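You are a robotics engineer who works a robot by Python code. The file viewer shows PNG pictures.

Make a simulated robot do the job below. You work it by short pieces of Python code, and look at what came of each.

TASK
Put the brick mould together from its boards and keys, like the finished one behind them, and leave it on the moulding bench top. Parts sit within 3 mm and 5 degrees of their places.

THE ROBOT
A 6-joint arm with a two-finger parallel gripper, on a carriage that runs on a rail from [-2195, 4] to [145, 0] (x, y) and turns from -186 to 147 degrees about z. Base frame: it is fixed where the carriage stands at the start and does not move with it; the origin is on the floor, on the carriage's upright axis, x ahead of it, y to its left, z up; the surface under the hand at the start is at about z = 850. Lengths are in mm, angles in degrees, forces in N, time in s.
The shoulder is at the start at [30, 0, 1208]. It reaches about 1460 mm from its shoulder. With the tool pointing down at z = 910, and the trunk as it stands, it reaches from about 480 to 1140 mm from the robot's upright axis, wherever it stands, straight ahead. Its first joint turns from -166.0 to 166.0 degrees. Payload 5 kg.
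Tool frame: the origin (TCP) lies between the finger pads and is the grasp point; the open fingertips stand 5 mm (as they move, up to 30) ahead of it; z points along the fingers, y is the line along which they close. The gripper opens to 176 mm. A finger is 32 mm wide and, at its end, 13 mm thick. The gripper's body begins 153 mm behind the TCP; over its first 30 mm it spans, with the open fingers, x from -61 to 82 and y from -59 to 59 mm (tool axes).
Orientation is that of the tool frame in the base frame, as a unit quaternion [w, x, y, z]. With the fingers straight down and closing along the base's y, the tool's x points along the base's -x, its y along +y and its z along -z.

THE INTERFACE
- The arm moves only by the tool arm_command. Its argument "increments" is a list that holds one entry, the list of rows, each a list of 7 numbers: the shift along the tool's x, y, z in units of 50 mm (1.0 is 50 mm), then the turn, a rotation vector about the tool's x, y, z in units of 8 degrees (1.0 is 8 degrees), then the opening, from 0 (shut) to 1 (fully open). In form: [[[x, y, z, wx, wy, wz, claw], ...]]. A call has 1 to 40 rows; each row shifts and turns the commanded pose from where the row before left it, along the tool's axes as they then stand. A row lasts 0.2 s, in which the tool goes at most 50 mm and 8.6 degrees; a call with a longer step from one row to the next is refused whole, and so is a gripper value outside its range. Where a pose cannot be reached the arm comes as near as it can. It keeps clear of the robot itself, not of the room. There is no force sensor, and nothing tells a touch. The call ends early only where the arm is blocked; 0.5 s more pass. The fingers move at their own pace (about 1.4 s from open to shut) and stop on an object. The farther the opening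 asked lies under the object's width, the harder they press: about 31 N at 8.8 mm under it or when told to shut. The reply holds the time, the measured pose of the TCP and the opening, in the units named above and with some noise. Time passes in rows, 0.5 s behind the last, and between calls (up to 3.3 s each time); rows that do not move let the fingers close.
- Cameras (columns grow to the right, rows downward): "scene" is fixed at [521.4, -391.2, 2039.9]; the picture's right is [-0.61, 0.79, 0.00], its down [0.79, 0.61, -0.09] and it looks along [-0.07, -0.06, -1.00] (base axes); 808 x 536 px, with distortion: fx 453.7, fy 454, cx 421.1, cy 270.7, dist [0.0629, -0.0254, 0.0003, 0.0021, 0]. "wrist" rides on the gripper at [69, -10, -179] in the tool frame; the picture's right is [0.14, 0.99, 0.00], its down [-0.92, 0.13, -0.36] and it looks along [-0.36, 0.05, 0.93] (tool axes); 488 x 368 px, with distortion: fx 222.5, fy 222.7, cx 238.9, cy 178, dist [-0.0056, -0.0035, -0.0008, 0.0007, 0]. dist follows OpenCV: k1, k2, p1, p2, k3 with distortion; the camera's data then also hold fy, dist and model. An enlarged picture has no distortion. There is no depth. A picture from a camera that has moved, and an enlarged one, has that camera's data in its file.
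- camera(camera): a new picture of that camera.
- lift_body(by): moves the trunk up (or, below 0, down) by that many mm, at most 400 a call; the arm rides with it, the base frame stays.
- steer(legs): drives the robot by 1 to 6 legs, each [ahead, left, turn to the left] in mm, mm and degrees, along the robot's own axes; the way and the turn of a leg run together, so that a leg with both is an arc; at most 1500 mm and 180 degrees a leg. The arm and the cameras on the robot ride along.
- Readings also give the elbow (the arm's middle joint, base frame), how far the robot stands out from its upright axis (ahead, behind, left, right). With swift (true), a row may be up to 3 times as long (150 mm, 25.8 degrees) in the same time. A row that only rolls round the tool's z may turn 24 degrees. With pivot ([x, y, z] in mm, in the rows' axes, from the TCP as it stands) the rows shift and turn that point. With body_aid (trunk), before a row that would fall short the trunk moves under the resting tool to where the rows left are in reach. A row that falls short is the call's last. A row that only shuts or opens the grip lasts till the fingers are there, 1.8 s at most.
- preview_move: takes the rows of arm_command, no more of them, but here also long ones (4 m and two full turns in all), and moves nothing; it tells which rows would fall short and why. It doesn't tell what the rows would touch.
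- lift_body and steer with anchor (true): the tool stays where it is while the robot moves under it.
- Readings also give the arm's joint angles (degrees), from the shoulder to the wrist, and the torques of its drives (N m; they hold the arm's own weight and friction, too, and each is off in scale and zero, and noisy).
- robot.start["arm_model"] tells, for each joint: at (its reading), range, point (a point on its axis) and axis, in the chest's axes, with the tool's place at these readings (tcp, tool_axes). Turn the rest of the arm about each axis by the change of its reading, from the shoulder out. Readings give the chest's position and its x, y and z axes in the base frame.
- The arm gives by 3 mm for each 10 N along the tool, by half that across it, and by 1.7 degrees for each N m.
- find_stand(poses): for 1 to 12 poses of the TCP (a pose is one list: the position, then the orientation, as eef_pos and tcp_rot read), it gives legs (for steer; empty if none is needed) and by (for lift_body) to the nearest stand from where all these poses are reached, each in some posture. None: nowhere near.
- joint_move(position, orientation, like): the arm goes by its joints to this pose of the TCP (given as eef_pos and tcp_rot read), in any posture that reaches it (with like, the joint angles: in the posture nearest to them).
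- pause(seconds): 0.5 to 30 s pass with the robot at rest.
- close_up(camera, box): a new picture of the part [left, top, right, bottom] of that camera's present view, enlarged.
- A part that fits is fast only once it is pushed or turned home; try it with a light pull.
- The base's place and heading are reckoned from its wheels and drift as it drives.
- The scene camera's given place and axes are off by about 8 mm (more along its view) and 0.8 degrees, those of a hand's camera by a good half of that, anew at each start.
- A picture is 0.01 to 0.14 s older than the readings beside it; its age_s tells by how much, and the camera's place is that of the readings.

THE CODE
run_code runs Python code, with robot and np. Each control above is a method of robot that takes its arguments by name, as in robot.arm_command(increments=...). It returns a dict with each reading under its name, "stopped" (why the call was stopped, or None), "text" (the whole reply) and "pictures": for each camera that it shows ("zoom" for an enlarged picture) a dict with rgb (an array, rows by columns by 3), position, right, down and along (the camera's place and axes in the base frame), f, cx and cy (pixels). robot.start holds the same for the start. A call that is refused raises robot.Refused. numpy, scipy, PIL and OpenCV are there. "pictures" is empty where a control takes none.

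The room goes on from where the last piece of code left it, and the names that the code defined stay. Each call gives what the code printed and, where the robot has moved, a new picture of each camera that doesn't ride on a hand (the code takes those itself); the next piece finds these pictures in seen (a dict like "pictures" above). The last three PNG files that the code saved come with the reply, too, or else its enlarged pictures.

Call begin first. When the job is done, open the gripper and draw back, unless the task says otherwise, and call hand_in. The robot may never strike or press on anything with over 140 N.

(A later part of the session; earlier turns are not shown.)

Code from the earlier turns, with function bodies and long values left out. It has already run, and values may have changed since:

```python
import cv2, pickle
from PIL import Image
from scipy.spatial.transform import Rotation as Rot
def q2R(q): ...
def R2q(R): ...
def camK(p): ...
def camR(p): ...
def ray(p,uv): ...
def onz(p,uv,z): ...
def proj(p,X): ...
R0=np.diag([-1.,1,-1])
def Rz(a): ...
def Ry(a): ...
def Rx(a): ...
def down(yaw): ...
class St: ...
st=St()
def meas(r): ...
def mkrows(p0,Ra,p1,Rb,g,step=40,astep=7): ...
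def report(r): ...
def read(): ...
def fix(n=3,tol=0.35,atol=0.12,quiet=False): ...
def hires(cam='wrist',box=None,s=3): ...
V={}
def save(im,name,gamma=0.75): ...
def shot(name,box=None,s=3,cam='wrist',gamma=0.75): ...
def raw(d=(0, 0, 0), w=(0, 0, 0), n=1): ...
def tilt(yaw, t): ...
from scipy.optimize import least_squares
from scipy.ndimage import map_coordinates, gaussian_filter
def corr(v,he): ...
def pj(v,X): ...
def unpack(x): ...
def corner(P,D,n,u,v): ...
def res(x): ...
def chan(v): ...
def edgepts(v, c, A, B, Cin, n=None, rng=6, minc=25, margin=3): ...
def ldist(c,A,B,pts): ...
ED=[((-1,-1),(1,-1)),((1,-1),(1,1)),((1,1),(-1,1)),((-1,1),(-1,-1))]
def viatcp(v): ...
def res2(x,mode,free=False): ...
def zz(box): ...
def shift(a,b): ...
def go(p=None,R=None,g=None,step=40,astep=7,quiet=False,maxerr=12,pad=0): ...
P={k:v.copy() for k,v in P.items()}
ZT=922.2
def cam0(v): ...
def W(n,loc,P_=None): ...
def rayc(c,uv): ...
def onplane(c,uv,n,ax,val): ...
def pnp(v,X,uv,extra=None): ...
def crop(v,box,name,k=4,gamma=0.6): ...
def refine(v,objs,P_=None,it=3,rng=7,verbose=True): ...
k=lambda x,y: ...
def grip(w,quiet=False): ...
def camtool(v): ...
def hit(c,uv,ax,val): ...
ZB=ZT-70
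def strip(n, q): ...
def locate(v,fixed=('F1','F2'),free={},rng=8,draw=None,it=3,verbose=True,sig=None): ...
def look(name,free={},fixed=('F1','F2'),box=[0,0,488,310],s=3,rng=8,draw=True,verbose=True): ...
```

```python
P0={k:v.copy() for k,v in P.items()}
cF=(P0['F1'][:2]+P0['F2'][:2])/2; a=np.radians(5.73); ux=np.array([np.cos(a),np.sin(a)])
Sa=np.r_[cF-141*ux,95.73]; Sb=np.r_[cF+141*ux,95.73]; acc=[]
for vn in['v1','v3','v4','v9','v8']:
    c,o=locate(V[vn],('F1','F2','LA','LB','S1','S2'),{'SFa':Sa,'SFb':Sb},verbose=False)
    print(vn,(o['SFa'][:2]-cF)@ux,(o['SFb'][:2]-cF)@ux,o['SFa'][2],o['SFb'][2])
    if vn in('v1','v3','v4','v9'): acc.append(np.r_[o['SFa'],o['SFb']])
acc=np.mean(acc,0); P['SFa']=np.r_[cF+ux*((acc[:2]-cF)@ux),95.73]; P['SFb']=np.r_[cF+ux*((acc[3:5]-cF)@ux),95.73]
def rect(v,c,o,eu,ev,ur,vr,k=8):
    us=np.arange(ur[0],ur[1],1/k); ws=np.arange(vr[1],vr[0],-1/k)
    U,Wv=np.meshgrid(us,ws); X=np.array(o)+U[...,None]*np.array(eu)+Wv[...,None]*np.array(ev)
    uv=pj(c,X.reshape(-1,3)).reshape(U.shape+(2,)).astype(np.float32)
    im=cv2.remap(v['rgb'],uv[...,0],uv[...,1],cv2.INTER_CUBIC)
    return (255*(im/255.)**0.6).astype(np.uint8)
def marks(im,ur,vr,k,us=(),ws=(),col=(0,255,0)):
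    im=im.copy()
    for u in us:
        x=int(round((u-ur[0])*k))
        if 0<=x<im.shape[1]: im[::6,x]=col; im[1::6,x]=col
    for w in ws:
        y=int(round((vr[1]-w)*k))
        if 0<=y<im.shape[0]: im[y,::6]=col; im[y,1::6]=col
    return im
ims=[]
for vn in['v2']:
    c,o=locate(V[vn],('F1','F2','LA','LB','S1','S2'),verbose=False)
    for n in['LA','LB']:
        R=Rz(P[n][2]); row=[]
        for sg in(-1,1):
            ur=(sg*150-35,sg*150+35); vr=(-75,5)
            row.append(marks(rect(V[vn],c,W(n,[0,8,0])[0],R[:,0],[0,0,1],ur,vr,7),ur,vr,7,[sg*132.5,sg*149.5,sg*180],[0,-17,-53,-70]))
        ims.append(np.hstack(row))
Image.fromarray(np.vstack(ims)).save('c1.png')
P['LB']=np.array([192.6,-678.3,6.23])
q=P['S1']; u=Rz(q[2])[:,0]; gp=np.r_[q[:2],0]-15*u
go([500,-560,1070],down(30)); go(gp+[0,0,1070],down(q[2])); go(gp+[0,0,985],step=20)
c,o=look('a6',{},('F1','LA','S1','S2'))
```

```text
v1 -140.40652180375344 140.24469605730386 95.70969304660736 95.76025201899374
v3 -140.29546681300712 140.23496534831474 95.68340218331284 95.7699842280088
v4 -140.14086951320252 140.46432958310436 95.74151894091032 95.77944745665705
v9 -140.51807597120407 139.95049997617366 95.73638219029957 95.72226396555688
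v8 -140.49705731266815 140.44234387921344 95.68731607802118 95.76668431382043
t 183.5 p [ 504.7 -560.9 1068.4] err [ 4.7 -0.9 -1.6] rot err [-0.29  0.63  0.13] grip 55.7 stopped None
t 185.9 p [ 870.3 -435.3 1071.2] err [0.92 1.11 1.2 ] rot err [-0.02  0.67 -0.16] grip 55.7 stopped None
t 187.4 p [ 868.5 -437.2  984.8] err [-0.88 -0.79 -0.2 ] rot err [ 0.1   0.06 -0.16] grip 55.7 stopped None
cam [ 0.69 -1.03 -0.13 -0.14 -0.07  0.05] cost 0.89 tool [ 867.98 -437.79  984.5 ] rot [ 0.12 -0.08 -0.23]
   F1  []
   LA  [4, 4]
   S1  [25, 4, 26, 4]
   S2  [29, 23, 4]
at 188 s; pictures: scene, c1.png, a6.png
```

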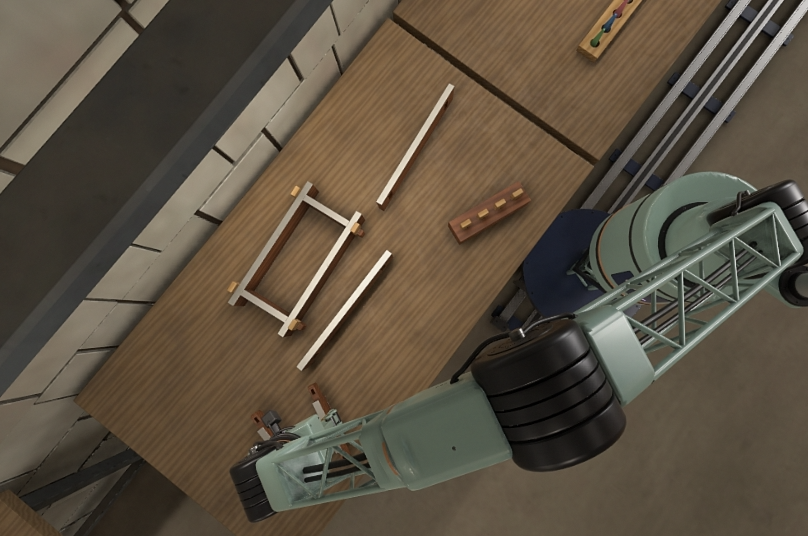

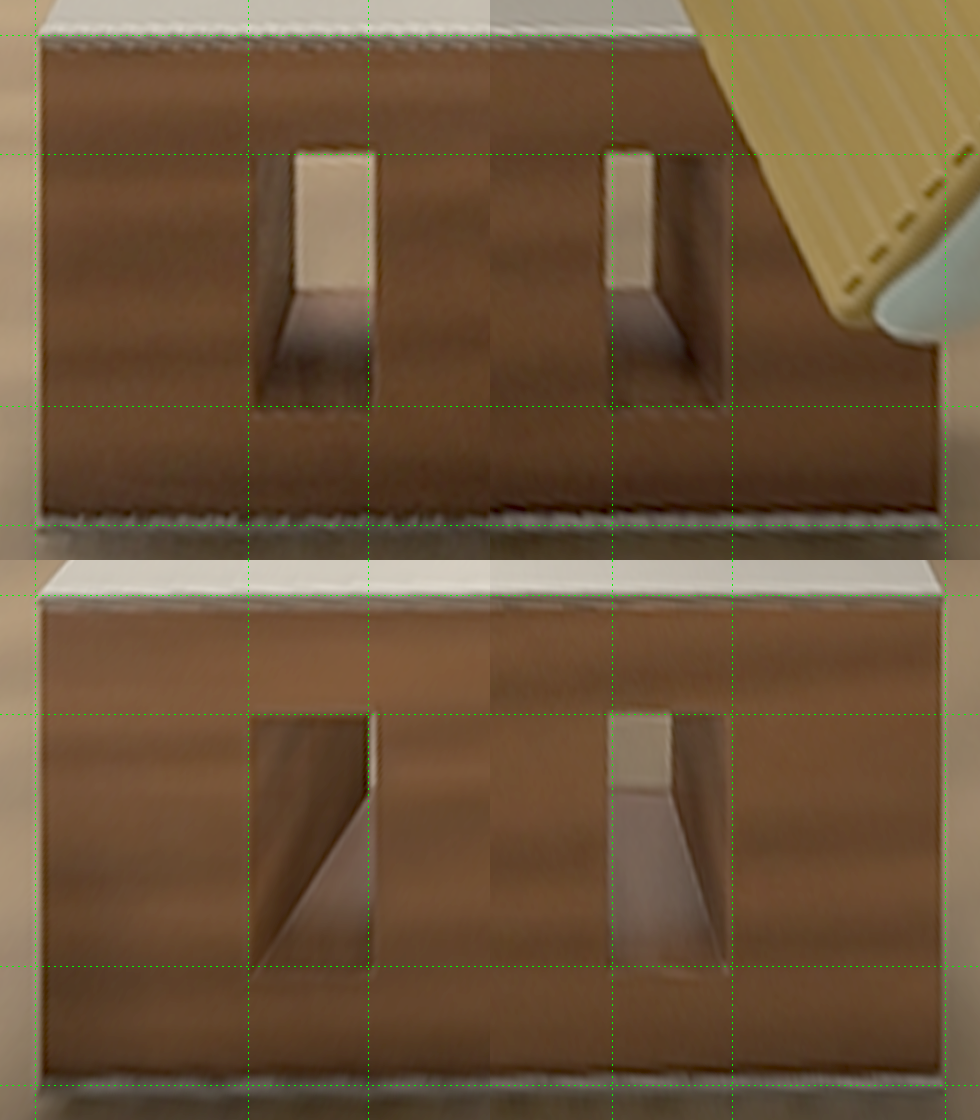

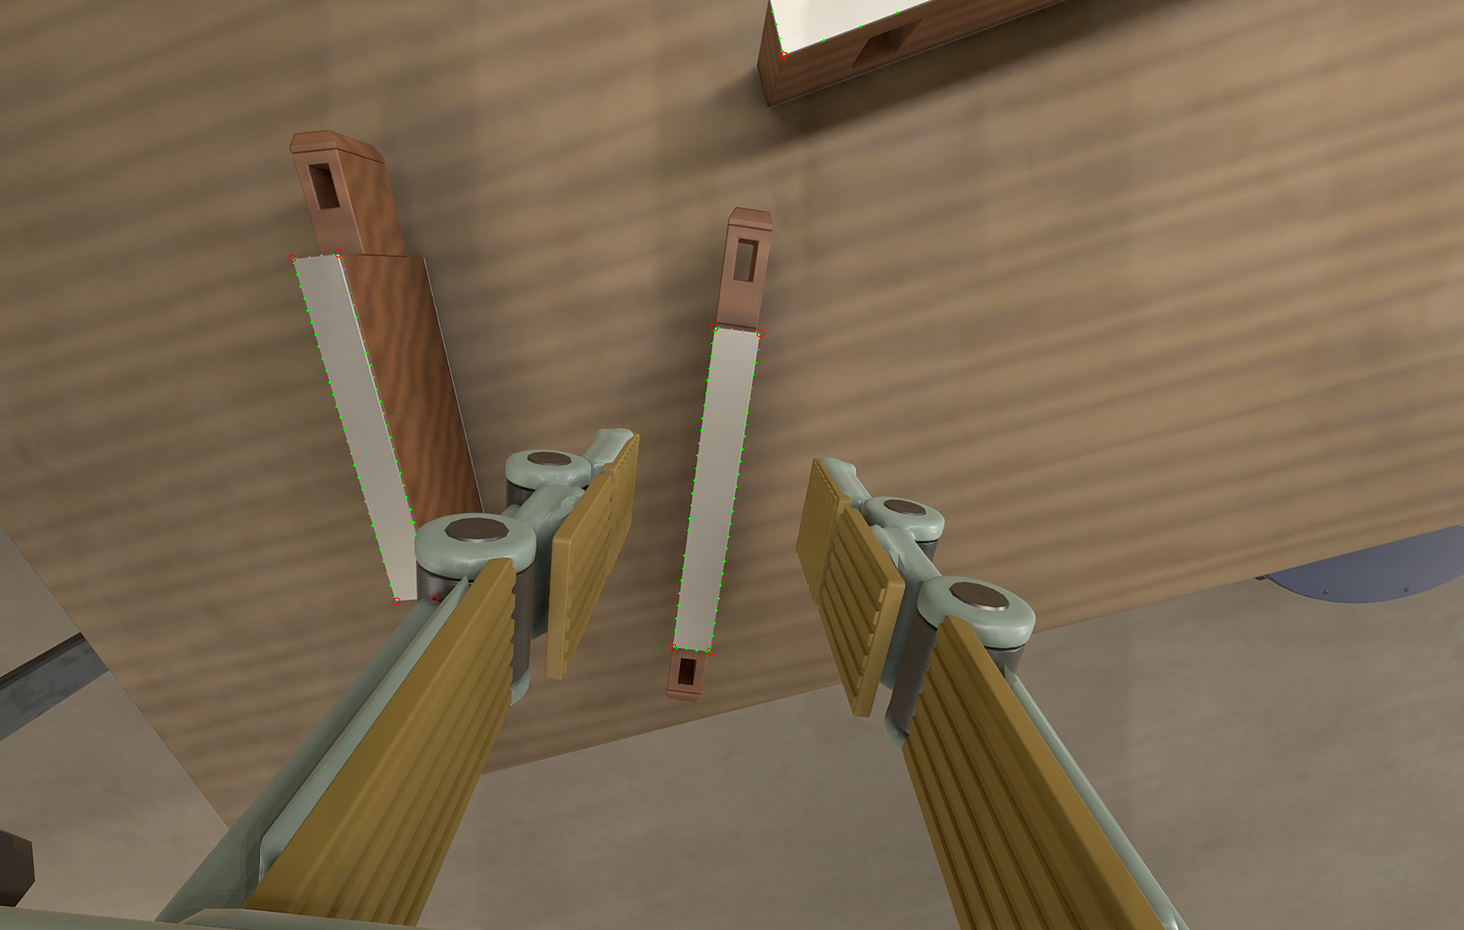

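```python
def strip(n,q):
    q=np.r_[q,np.zeros(6-len(q))]; L=179.5 if n[0]!='S' else 64.75
    R=Rz(q[2])@Ry(q[4])@Rx(q[5]); o=np.array([q[0],q[1],ZT+q[3]])
    return {(u,w):o+R@[u*L,w*7.9,0] for u in(-1,0,1) for w in(-1,0,1)}
MU=140.4
go(gp+[0.5,0.5,915],step=10); read()
c,o=look('a7',{},('LA','S1','S2'),draw=False)
grip(0)
c,o=look('a8',{'S1':P['S1']},('LA','S2'),draw=False)
def inhand(c,q):
    q=np.r_[q,np.zeros(6-len(q))]; R=Rz(q[2])@Ry(q[4])@Rx(q[5])
    return c['toolR'].T@(np.array([q[0],q[1],ZT+q[3]])-c['toolp']), c['toolR'].T@R
Hp,HR=inhand(c,o['S1']); print(Hp,np.degrees(Rot.from_matrix(R0.T@HR).as_rotvec()))
go(st.p+[0,0,15],step=5); go(st.p+[0,0,15],step=15)
go([760,-420,945],down(80),step=20,astep=4); 
m=W('LA',[-MU,8,0])[0]; print(m)
go([m[0],m[1]+15+104.5-15,945],down(90.15),step=20,astep=4); go(st.p+[0,0,-25],step=8)
def held(Hp,HR):
    p,R=meas(st.last); o=p+R@Hp; a=Rot.from_matrix(R@HR).as_euler('ZYX',degrees=True)
    return np.array([o[0],o[1],a[0],o[2]-ZT,a[1],a[2]])
read(); print(held(Hp,HR))
c,o=look('a9',{'S1':held(Hp,HR)[:5]},('LA','F1','SFa'))
```

```text
t 189.8 p [ 868.6 -435.6  918.6] err [-1.28  0.31  3.6 ] rot err [ 0.04  0.16 -0.16] grip 55.7 stopped None
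cam [-0.24 -1.14  1.05 -0.06  0.1   0.1 ] cost 1.16 tool [ 868.16 -435.92  917.48] rot [ 0.1   0.11 -0.22]
   LA  []
   S1  [34, 4, 34, 5]
   S2  [40, 4, 39, 5]
t 192.3 p [ 868.6 -435.6  918.7] err [-1.28  0.31  3.7 ] rot err [ 0.    0.   -0.16] grip 15.9 stopped None
cam [ 0.42 -0.66  1.02  0.04 -0.03  0.14] cost 1.12 tool [ 868.19 -435.85  917.46] rot [-0.03  0.03 -0.3 ]
   LA  []
   S2  [40, 4, 37, 5]
   S1 [ 874.19 -421.96   64.53] [28, 4, 33, 5]
[-15.12   0.56  -4.75] [-0.02 -0.04 -0.01]
t 193.9 p [ 868.9 -435.5  932.2] err [-0.98  0.41  2.2 ] rot err [ 0.04  0.16 -0.16] grip 15.9 stopped None
t 194.5 p [ 868.8 -435.1  946.2] err [-1.08  0.81  1.2 ] rot err [ 0.    0.   -0.16] grip 15.9 stopped None
t 196.2 p [ 758.9 -419.3  946.3] err [-1.1  0.7  1.3] rot err [-0.09 -0.07 -0.3 ] grip 15.9 stopped None
[ 491.88 -554.66  922.2 ]
t 199.4 p [ 493.1 -449.5  945.4] err [1.22 0.66 0.4 ] rot err [ 0.24 -0.24 -0.23] grip 15.9 stopped None
t 200.6 p [ 493.5 -448.8  919.1] err [ 1.62  1.36 -0.9 ] rot err [ 0.16 -0.16 -0.23] grip 15.9 stopped None
[ 493.05 -433.7    89.91    1.69   -0.2    -0.18]
cam [-0.53  1.75 -5.17  0.02  0.03 -0.04] cost 0.99 tool [ 494.03 -449.1   924.52] rot [ 0.14 -0.15 -0.18]
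   LA  [5, 17, 6]
   F1  []
   SFa  []
   S1 [ 493.58 -434.19   90.04    8.26    0.54] [30, 3, 30, 5]
at 202 s; pictures: scene, a9.png
```

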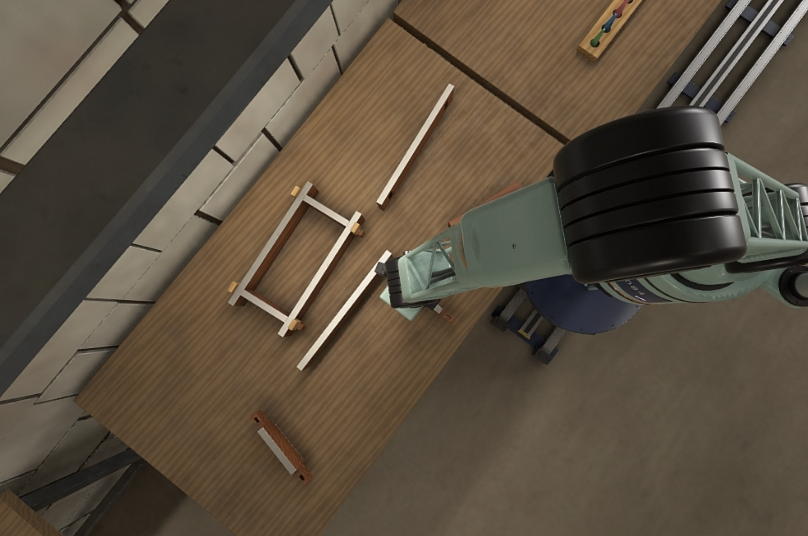

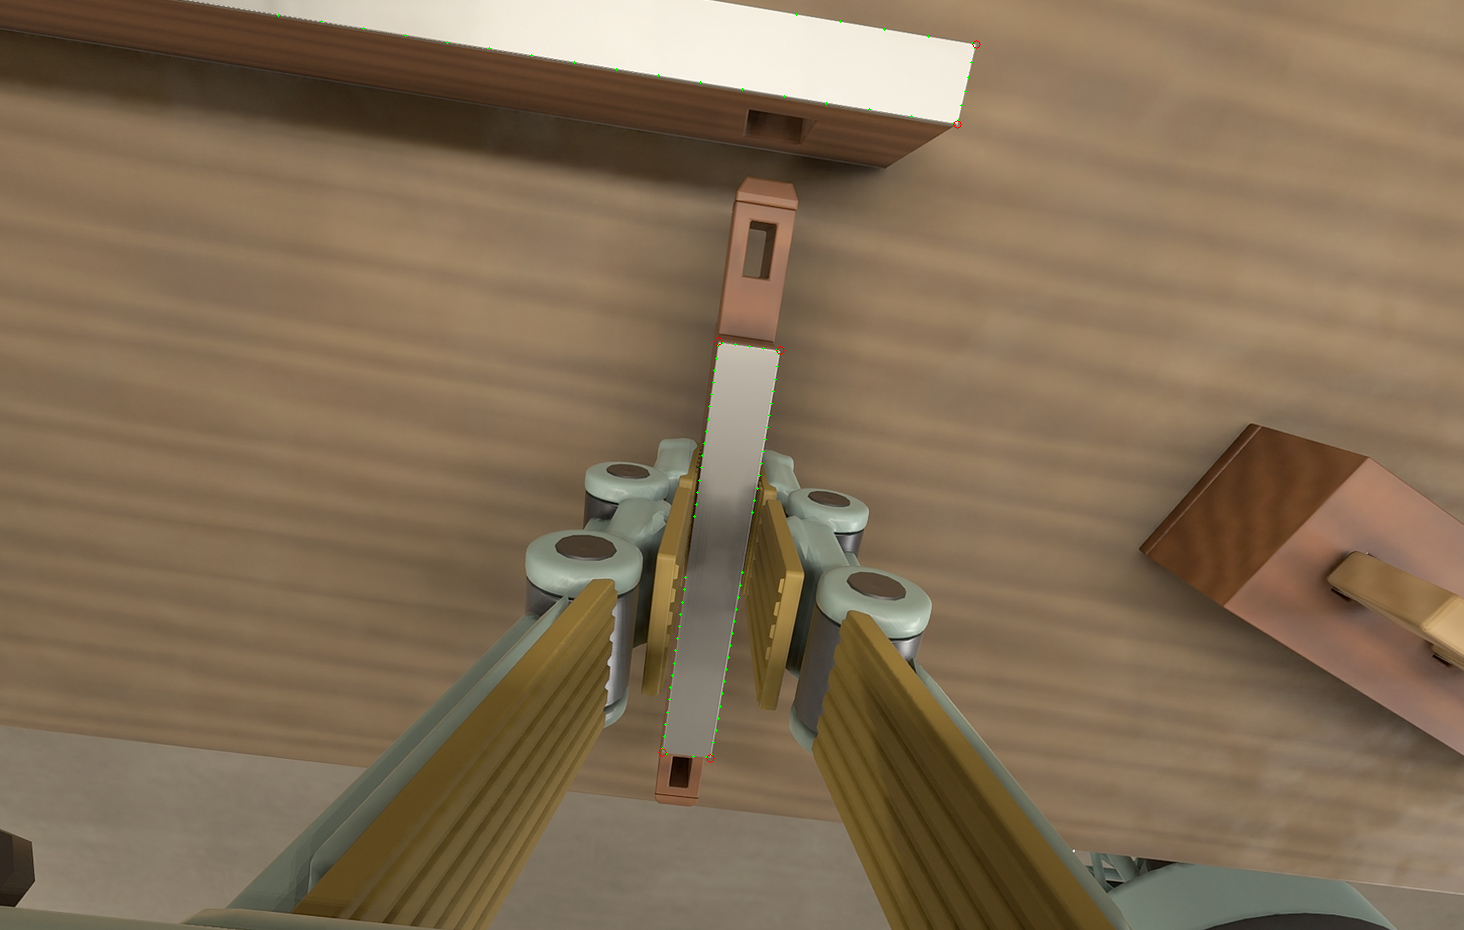

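```python
def hp(v):
    if 'HP' not in v:
        g=np.log(v['rgb'].astype(np.float32).mean(2)+5); v['HP']=cv2.GaussianBlur(g,(0,0),2)-cv2.GaussianBlur(g,(0,0),12)
    return v['HP']
def odo(va,ca,vb,boxes,init=None):
    uv=np.vstack([np.mgrid[b[0]:b[2]:4,b[1]:b[3]:4].reshape(2,-1).T for b in boxes])
    X=hit(ca,uv,2,ZB); a=hp(va)[uv[:,1],uv[:,0]]; B=hp(vb); H,Wd=B.shape
    c0=dict(cam0(vb)); ra=cam0(va); c0['position']=c0['position']+ca['position']-ra['position']
    q=pj(c0,X); ok=(q[:,0]>25)&(q[:,0]<Wd-25)&(q[:,1]>25)&(q[:,1]<H-25); X=X[ok]; a=a[ok]
    def f(h):
        q=pj(corr(c0,h),X); return map_coordinates(B,[q[:,1],q[:,0]],order=1,mode='nearest')-a
    s=least_squares(f,np.zeros(6),loss='soft_l1',f_scale=0.004,x_scale=[1,1,1,.2,.2,.2],diff_step=None,jac=lambda h:np.array([(f(h+e)-f(h-e))/(2*e.sum()) for e in np.diag([.1,.1,.1,.02,.02,.02])]).T)
    c=corr(c0,s.x); ct=camtool(vb); Rt=camR(c)@camR(ct).T; c['toolR']=Rt; c['toolp']=c['position']-Rt@ct['position']; c['rms']=s.fun.std()/a.std()
    return c
ref=V['a9']; cref=cam0(ref); BX=[(60,230,560,440),(40,440,440,680),(900,230,1200,400),(1020,30,1440,380),(900,400,1080,540)]
for z in[919,918,917,916,915,914]:
    go([st.p[0],st.p[1],z],quiet=True); read(); v=hires('wrist',[0,0,488,310],2)
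    c=odo(ref,cref,v,BX); print(z,meas(st.last)[0],c['toolp'],np.degrees(Rot.from_matrix(c['toolR']@st.R.T).as_rotvec()),round(c['rms'],2),st.last['joint torques'])
```

```text
919 [ 493.4 -447.6  919.5] [ 492.99 -447.95  918.59] [ 0.14 -0.16 -0.23] 0.31 [-3.09, -64.27, -0.31, -12.2, -0.33, 0.58, 0.03]
918 [ 492.  -448.8  919.2] [ 492.19 -448.58  917.95] [ 0.17 -0.13 -0.23] 0.34 [-4.08, -65.36, 0.16, -11.72, -0.54, 0.59, 0.07]
917 [ 492.2 -447.5  918.9] [ 493.07 -447.96  917.29] [ 0.16 -0.15 -0.23] 0.32 [-2.68, -64.65, 0.11, -12.43, -0.64, 0.62, 0.14]
916 [ 493.1 -449.2  916.7] [ 493.69 -448.87  916.38] [ 0.17 -0.16 -0.23] 0.31 [-3.37, -63.47, 0.49, -12.56, -0.63, 0.6, -0.04]
915 [ 493.1 -449.2  916.7] [ 493.76 -448.86  916.35] [ 0.18 -0.11 -0.22] 0.32 [-2.91, -61.55, -0.56, -11.56, -0.49, 0.38, 0.05]
914 [ 491.2 -448.3  916.6] [ 493.35 -448.31  916.4 ] [ 0.22 -0.16 -0.25] 0.32 [-4.19, -61.43, -0.86, -10.33, -0.42, 0.97, 0.02]
at 207 s; pictures: scene, 743_zoom.png, 744_zoom.png, 745_zoom.png
```

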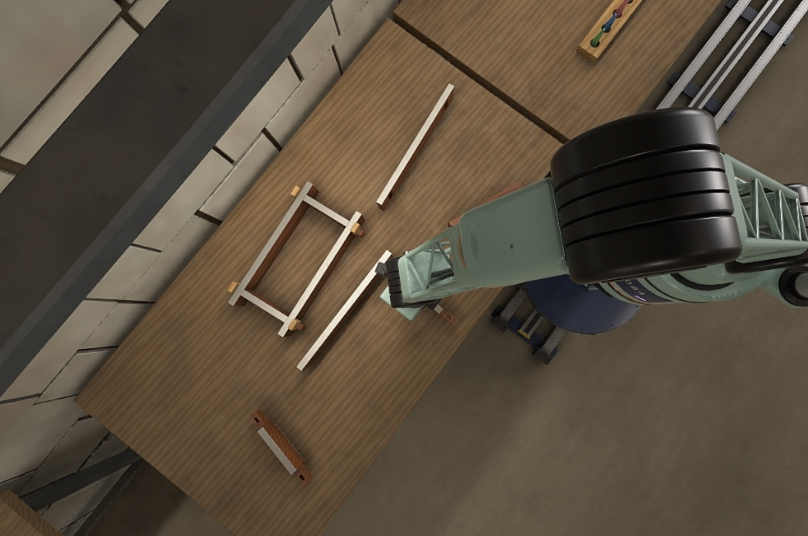

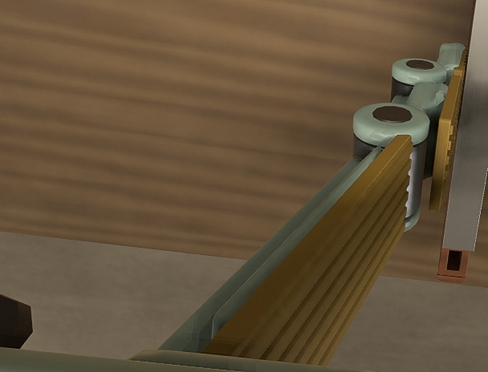

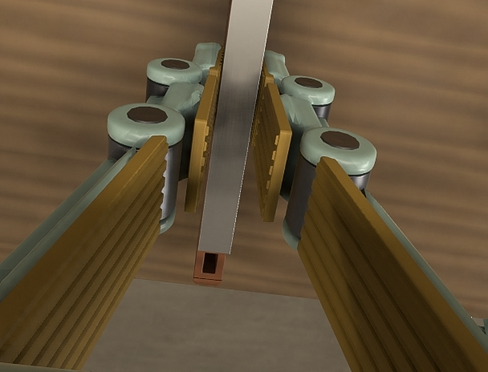

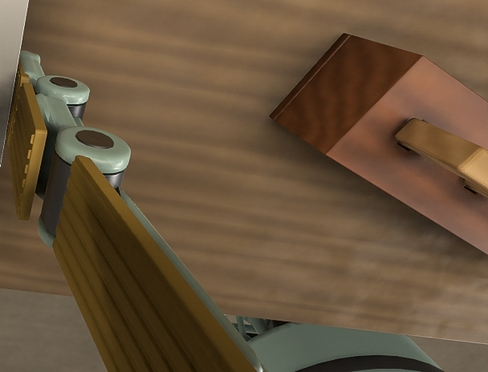

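```python
def locate(v,fixed=('F1','F2'),free={},rng=8,draw=None,it=3,verbose=True,c0=None,pw=0.5):
    c0=c0 or cam0(v); fn=list(free); sl={}; k=6; objs=list(fixed)+fn
    for n in fn: sl[n]=slice(k,k+len(free[n])); k+=len(free[n])
    kb={n:k+i for i,n in enumerate(objs)}
    x0=np.concatenate([np.zeros(6)]+[np.array(free[n],float) for n in fn]+[np.zeros(len(objs))]); x=x0.copy()
    w=np.r_[pw/np.array([1,1,1,.15,.15,.15]),np.concatenate([np.array([.01,.01,.01,.2,.5,.5])[:len(free[n])] for n in fn]) if fn else [],np.ones(len(objs))*0.5]
    def getq(x,n): return x[sl[n]] if n in sl else P[n]
    for k in range(it):
        c=corr(c0,x[:6]); EE=[]
        for n in objs:
            s_=strip(n,getq(x,n))
            for e in ED:
                if n[:2]=='SF' and e[0][0]==e[1][0]: continue
                A,B=s_[e[0]].copy(),s_[e[1]].copy()
                da,db=(A-c['position'])@c['along'],(B-c['position'])@c['along']
                if max(da,db)<100: continue
                if da<100: A=A+(B-A)*(100-da)/(db-da)
                if db<100: B=B+(A-B)*(100-db)/(da-db)
                ln=np.linalg.norm(np.diff(pj(c,[A,B]),axis=0))
                pts=edgepts(v,c,A,B,s_[(0,0)],n=int(np.clip(ln/8,6,80)),rng=[rng,max(4,rng//2),3,3,3][k])
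                if len(pts)>=3:
                    sg=np.sign(ldist(c,A,B,pj(c,s_[(0,0)]))[0]); EE.append((n,e,pts,sg))
        def dist(c,A,B,pts):
            nrm=np.cross(A-c['position'],B-c['position'])@np.array([c['right'],c['down'],c['along']]).T
            return (np.c_[pts-[c['cx'],c['cy']],np.full(len(pts),c['f'])]@nrm)/np.hypot(nrm[0],nrm[1])
        def f(x):
            c=corr(c0,x[:6]); S={n:strip(n,getq(x,n)) for n in objs}
            return np.concatenate([(dist(c,S[n][e[0]],S[n][e[1]],p)+sg*x[kb[n]])/np.sqrt(max(len(p),6))*2 for n,e,p,sg in EE]+[(x-x0)*w])
        s=least_squares(lambda d:f(x+d),np.zeros(len(x)),loss='soft_l1',f_scale=0.3); x=x+s.x
    c=corr(c0,x[:6]); out={n:x[sl[n]].copy() for n in fn}
    ct=camtool(v); Rt=camR(c)@camR(ct).T; c['toolR']=Rt; c['toolp']=c['position']-Rt@ct['position']
    if verbose:
        print('cam',x[:6],'cost',round(s.cost,2),'tool',c['toolp'],'rot',np.degrees(Rot.from_matrix(Rt@st.R.T).as_rotvec()))
        for n in objs:
            ne=[len(p) for m,e,p,_ in EE if m==n]
            if ne or n in fn: print('  ',n,out.get(n,''),ne,'bias',round(x[kb[n]],2))
    if draw:
        im=(255*(v['rgb']/255.)**0.75).astype(np.uint8).copy()
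        for n,e,p,_ in EE:
            for q in p: cv2.circle(im,tuple(int(round(a)) for a in q),1,(0,255,0),-1)
        for n in objs:
            s_=strip(n,getq(x,n))
            for key in[(-1,-1),(-1,1),(1,1),(1,-1)]:
                q=pj(c,s_[key])[0]
                if np.abs(q).max()<5000: cv2.circle(im,tuple(int(round(a)) for a in q),4,(255,0,0),1)
        Image.fromarray(im).save(draw+'.png')
    return c,out
def joint(qL,qS,sgn,end=-1):
    # tenon tip of short board (end) in the long board's frame, against the mortise at sgn*MU
    tip=qS[:2]+Rz(qS[2])[:2,0]*end*104.5; l=Rz(qL[2])[:2,:2].T@(tip-qL[:2])
    return 'side %.2f  tip-to-face %.2f  angle %.2f'%(l[0]-sgn*MU,-end*l[1]-8,qS[2]-qL[2]-90)
def topview(v,c,qL,sgn,name,side=1):
    R=Rz(qL[2]); o=np.r_[qL[:2],ZT-17.3]+R[:,0]*sgn*MU; ur=(-45,45); vr=(-40,55) if side>0 else (-55,40)
    im=marks(rect(v,c,o,R[:,0],R[:,1],ur,vr,9),ur,vr,9,[-8.6,8.6],[8*side]); 
    if name: Image.fromarray(im).save(name+'.png')
    return im
go([st.p[0],st.p[1],915.3],quiet=True)
c,o=look('b1',{'S1':held(Hp,HR)[:3]},('LA',),draw=False); print(joint(P['LA'],o['S1'],-1)); topview(V['b1'],c,P['LA'],-1,'t1');print(st.p)
```

```text
cam [-1.26 -1.01 -1.48  0.06 -0.07  0.03] cost 0.75 tool [ 492.9  -449.77  917.54] rot [ 0.19 -0.14 -0.2 ]
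   LA  [8, 32, 10] bias -1.08
   S1 [ 492.47 -434.5    90.  ] [43, 3, 46, 7] bias 0.33
side 0.65  tip-to-face 15.66  angle -0.14
[ 491.88 -450.16  915.3 ]
at 208 s; pictures: scene, t1.png
```

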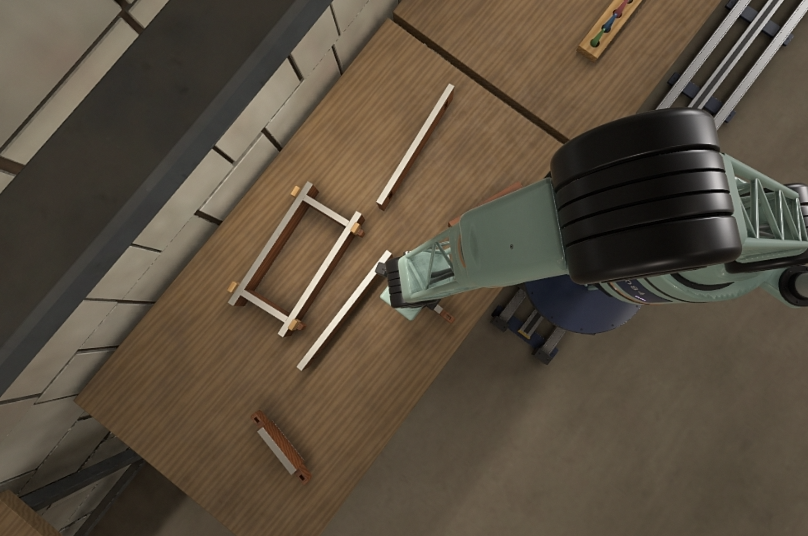

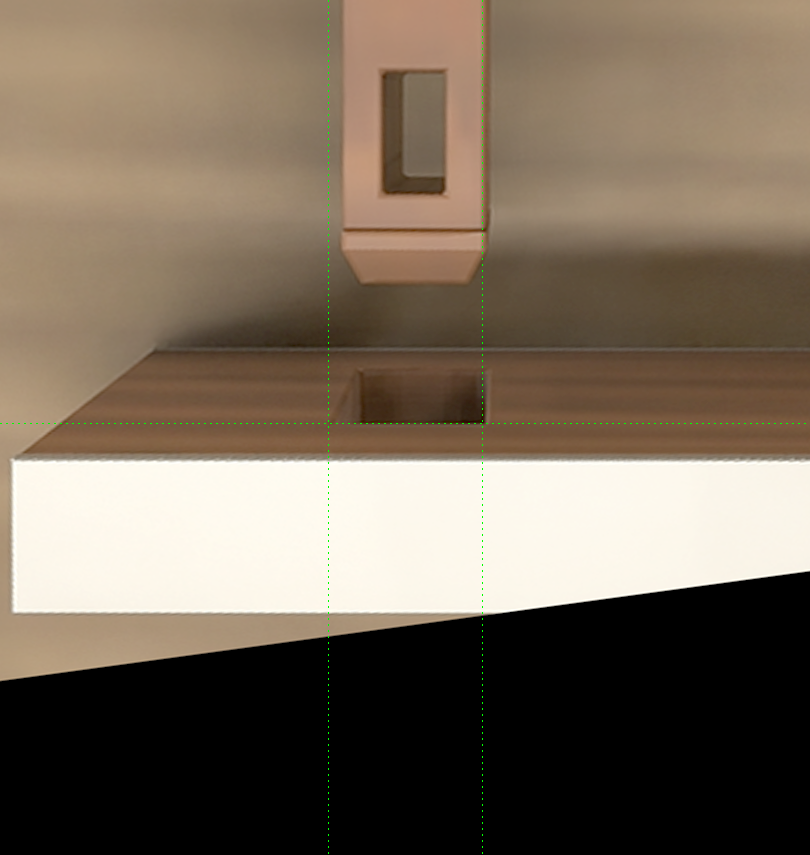

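```python
ref=V['b1']; cref=c; BX=[(60,200,560,380),(900,220,1150,360),(1020,30,1440,340)]
qL=P['LA'].copy(); qS=o['S1'].copy()
def step(d,dyaw=0,sgn=-1,Sn='S1',name='t1',sp=2):
    global qL,qS,cc
    go(st.p+d,Rz(dyaw)@st.R,step=sp,quiet=True); read(); v=hires('wrist',[0,0,488,310],3); V['cur']=v
    c0=odo(ref,cref,v,BX); o_=c0['toolp']+c0['toolR']@Hp; q0=np.array([o_[0],o_[1],held(Hp,HR)[2]])
    cc,o=locate(v,(),{'LA':qL,Sn:q0},c0=c0,pw=2,verbose=False,rng=12); qL,qS=o['LA'],o[Sn]
    print('cmd',st.p,'tool',c0['toolp'],np.degrees(Rot.from_matrix(c0['toolR']@st.R.T).as_rotvec()),round(c0['rms'],2),'LA',qL,'|',joint(qL,qS,sgn))
    return topview(v,cc,qL,sgn,name)
_=step([-0.55,-7,0],0.14)
_=step([0,-6,0])
```

```text
cmd [ 491.33 -457.16  915.3 ] tool [ 491.75 -457.26  917.52] [ 0.06 -0.23  0.14] 0.21 LA [ 632.07 -562.19    0.16] | side 0.50  tip-to-face 8.08  angle 0.30
cmd [ 491.33 -463.16  915.3 ] tool [ 492.3  -462.59  917.53] [ 0.15 -0.13  0.15] 0.23 LA [ 632.3  -562.22    0.17] | side 0.93  tip-to-face 2.78  angle 0.31
at 211 s; pictures: scene, t1.png
```

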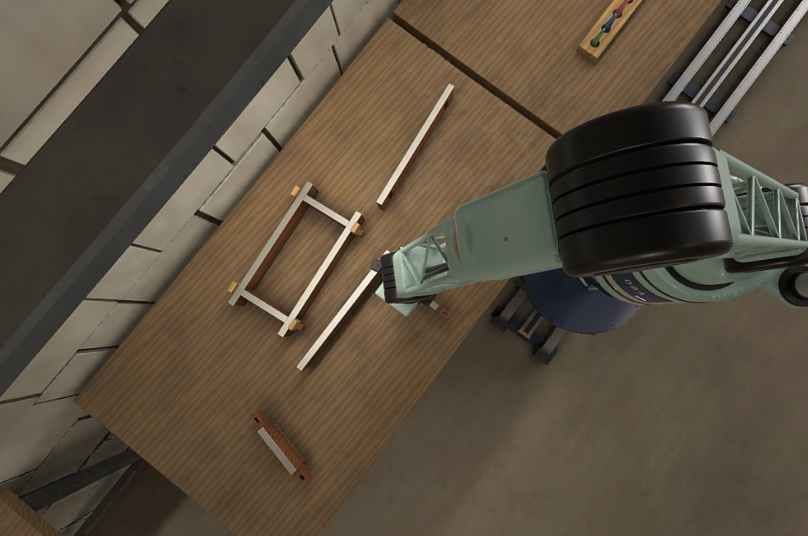

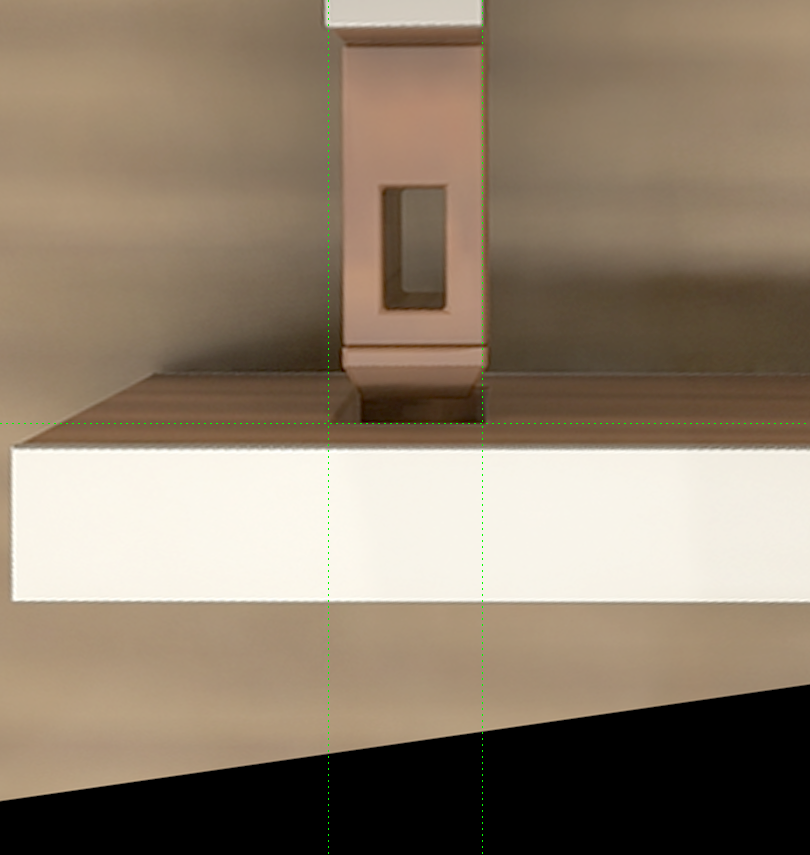

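```python
a=step([-0.8,-2.5,0],name=None)
b=step([0,-2.5,0],name=None)
Image.fromarray(np.hstack([a,b])).save('t1.png')
```

```text
cmd [ 490.53 -465.66  915.3 ] tool [ 491.06 -464.79  917.24] [-0.05 -0.21  0.15] 0.25 LA [ 632.1  -562.01    0.16] | side -0.10  tip-to-face 0.34  angle 0.30
cmd [ 490.53 -468.16  915.3 ] tool [ 491.47 -467.75  917.4 ] [-0.01 -0.17  0.14] 0.21 LA [ 632.24 -562.12    0.14] | side 0.22  tip-to-face -2.56  angle 0.32
at 214 s; pictures: scene, t1.png
```

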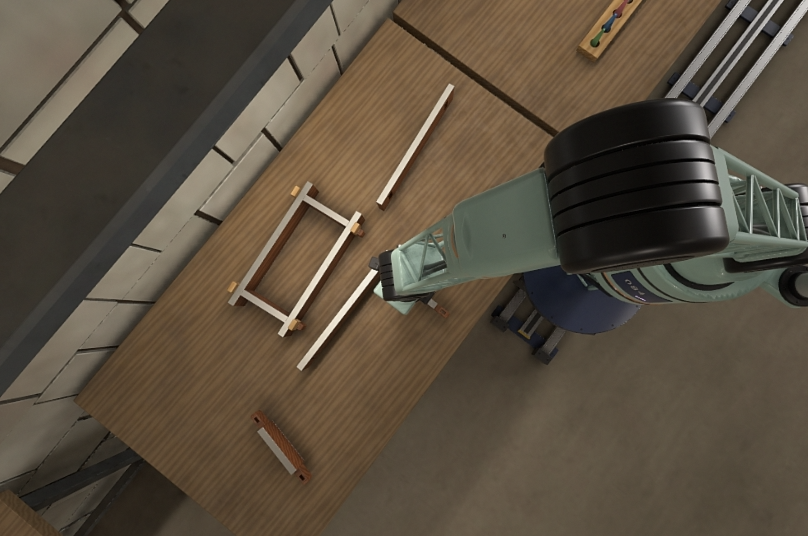

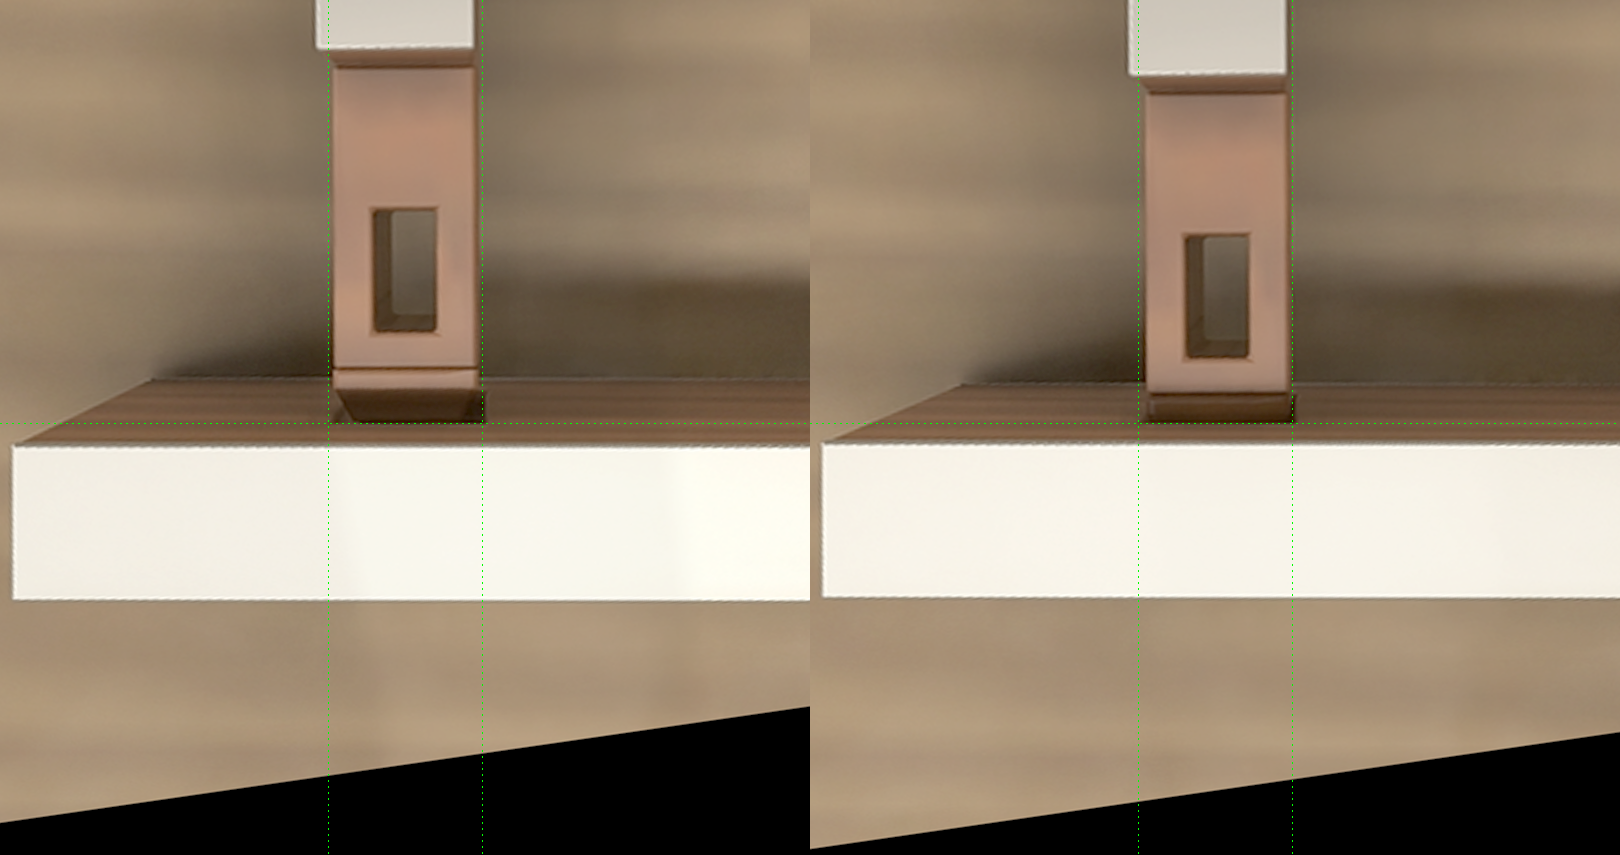

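```python
def jv(qL,qS,sgn,end=-1):
    tip=qS[:2]+Rz(qS[2])[:2,0]*end*104.5; l=Rz(qL[2])[:2,:2].T@(tip-qL[:2]); return l[0]-sgn*MU,-end*l[1]-8
def faceY(qL,sgn): return (qL[:2]+Rz(qL[2])[:2,0]*sgn*MU)[1]
y0=faceY(qL,-1)
for i in range(6):
    sd,gap=jv(qL,qS,-1)
    a=step([-0.5*(sd-0.15),-3,0])
    if abs(faceY(qL,-1)-y0)>1.5: print('LA moved'); break
```

```text
cmd [ 490.49 -471.16  915.3 ] tool [ 490.83 -470.36  917.5 ] [ 0.11 -0.23  0.32] 0.25 LA [ 632.16 -562.26    0.14] | side -0.01  tip-to-face -5.02  angle 0.52
cmd [ 490.57 -474.16  915.3 ] tool [ 491.07 -473.51  917.36] [ 0.02 -0.2   0.19] 0.25 LA [ 632.15 -562.13    0.15] | side 0.03  tip-to-face -8.27  angle 0.38
cmd [ 490.63 -477.16  915.3 ] tool [ 491.52 -475.8   917.46] [ 0.05 -0.18  0.13] 0.23 LA [ 632.17 -562.15    0.15] | side 0.37  tip-to-face -10.55  angle 0.33
cmd [ 490.53 -480.16  915.3 ] tool [ 490.93 -479.09  917.5 ] [ 0.17 -0.18  0.14] 0.24 LA [ 631.93 -562.36    0.19] | side 0.07  tip-to-face -13.54  angle 0.31
cmd [ 490.57 -483.16  915.3 ] tool [ 490.74 -482.19  917.45] [ 0.19 -0.25  0.15] 0.24 LA [ 631.74 -562.31    0.18] | side 0.06  tip-to-face -16.68  angle 0.33
cmd [ 490.61 -486.16  915.3 ] tool [ 490.65 -485.24  917.33] [ 0.15 -0.21  0.15] 0.25 LA [ 631.6  -562.23    0.2 ] | side 0.08  tip-to-face -19.77  angle 0.31
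at 221 s; pictures: scene, t1.png
```

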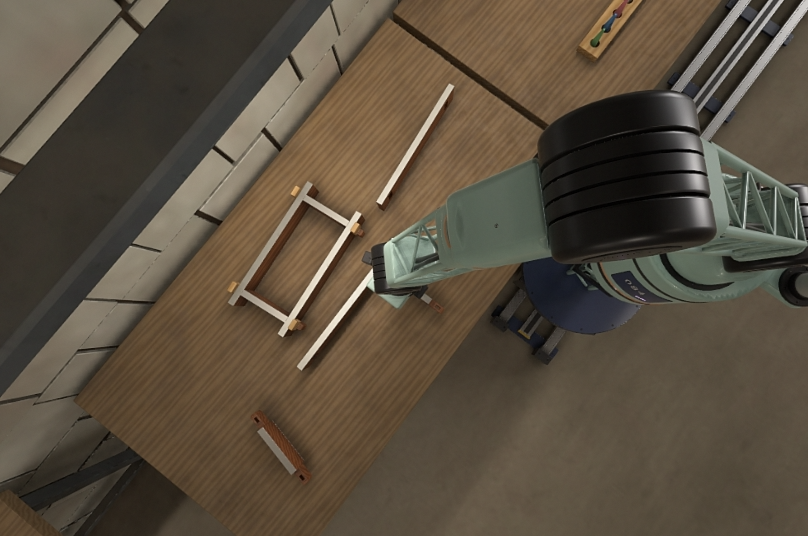

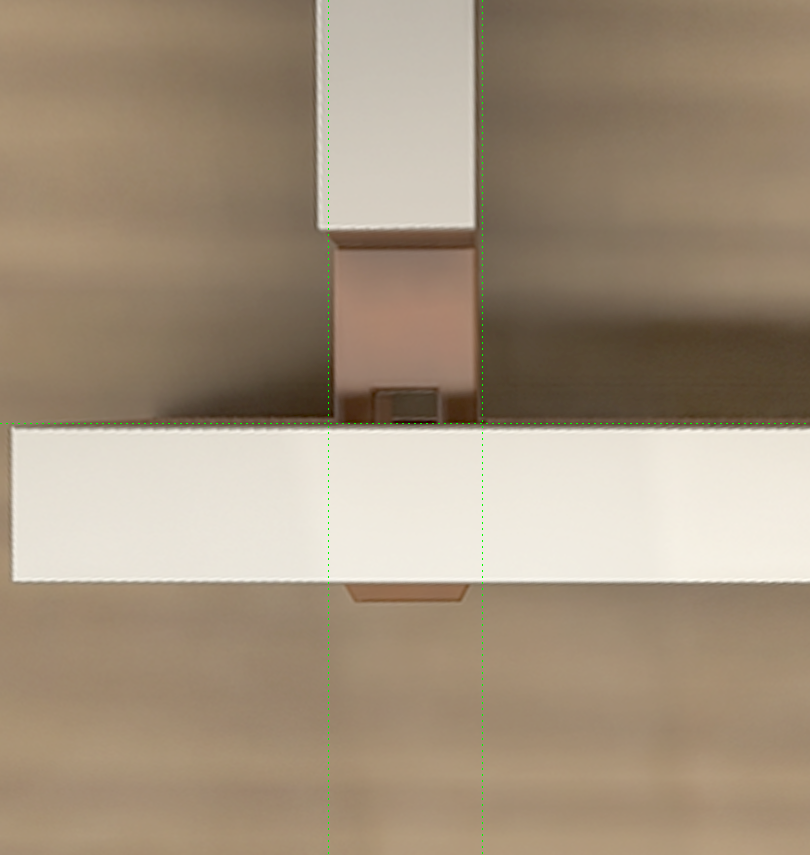

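```python
for i in range(8):
    sd,gap=jv(qL,qS,-1); rem=gap+39.75
    if rem<0.4: break
    a=step([-0.5*(sd-0.1),-min(4,rem+0.5),0])
    if abs(faceY(qL,-1)-y0)>2: print('LA moved'); break
save(V['cur'],'cur')
```

```text
cmd [ 490.62 -490.16  915.3 ] tool [ 491.02 -489.21  917.39] [ 0.15 -0.23  0.11] 0.29 LA [ 631.39 -562.34    0.21] | side 0.59  tip-to-face -23.60  angle 0.26
cmd [ 490.38 -494.16  915.3 ] tool [ 491.24 -493.29  917.42] [ 0.11 -0.2   0.11] 0.29 LA [ 631.52 -562.35    0.21] | side 0.63  tip-to-face -27.71  angle 0.24
cmd [ 490.12 -498.16  915.3 ] tool [ 490.99 -496.76  917.31] [ 0.1  -0.13  0.11] 0.32 LA [ 631.83 -562.28    0.23] | side 0.08  tip-to-face -31.25  angle 0.23
cmd [ 490.13 -502.16  915.3 ] tool [ 490.4  -499.97  917.33] [ 0.05 -0.23  0.19] 0.32 LA [ 631.33 -562.33    0.23] | side 0.12  tip-to-face -34.35  angle 0.31
cmd [ 490.12 -506.16  915.3 ] tool [ 489.54 -504.93  917.29] [ 0.04 -0.27  0.16] 0.33 LA [ 630.37 -562.46    0.31] | side 0.09  tip-to-face -38.93  angle 0.20
cmd [ 490.13 -507.48  915.3 ] tool [ 489.89 -505.55  917.28] [ 0.04 -0.22  0.08] 0.3 LA [ 630.26 -562.48    0.32] | side 0.42  tip-to-face -39.39  angle 0.12
at 229 s; pictures: scene, t1.png, cur.png
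```

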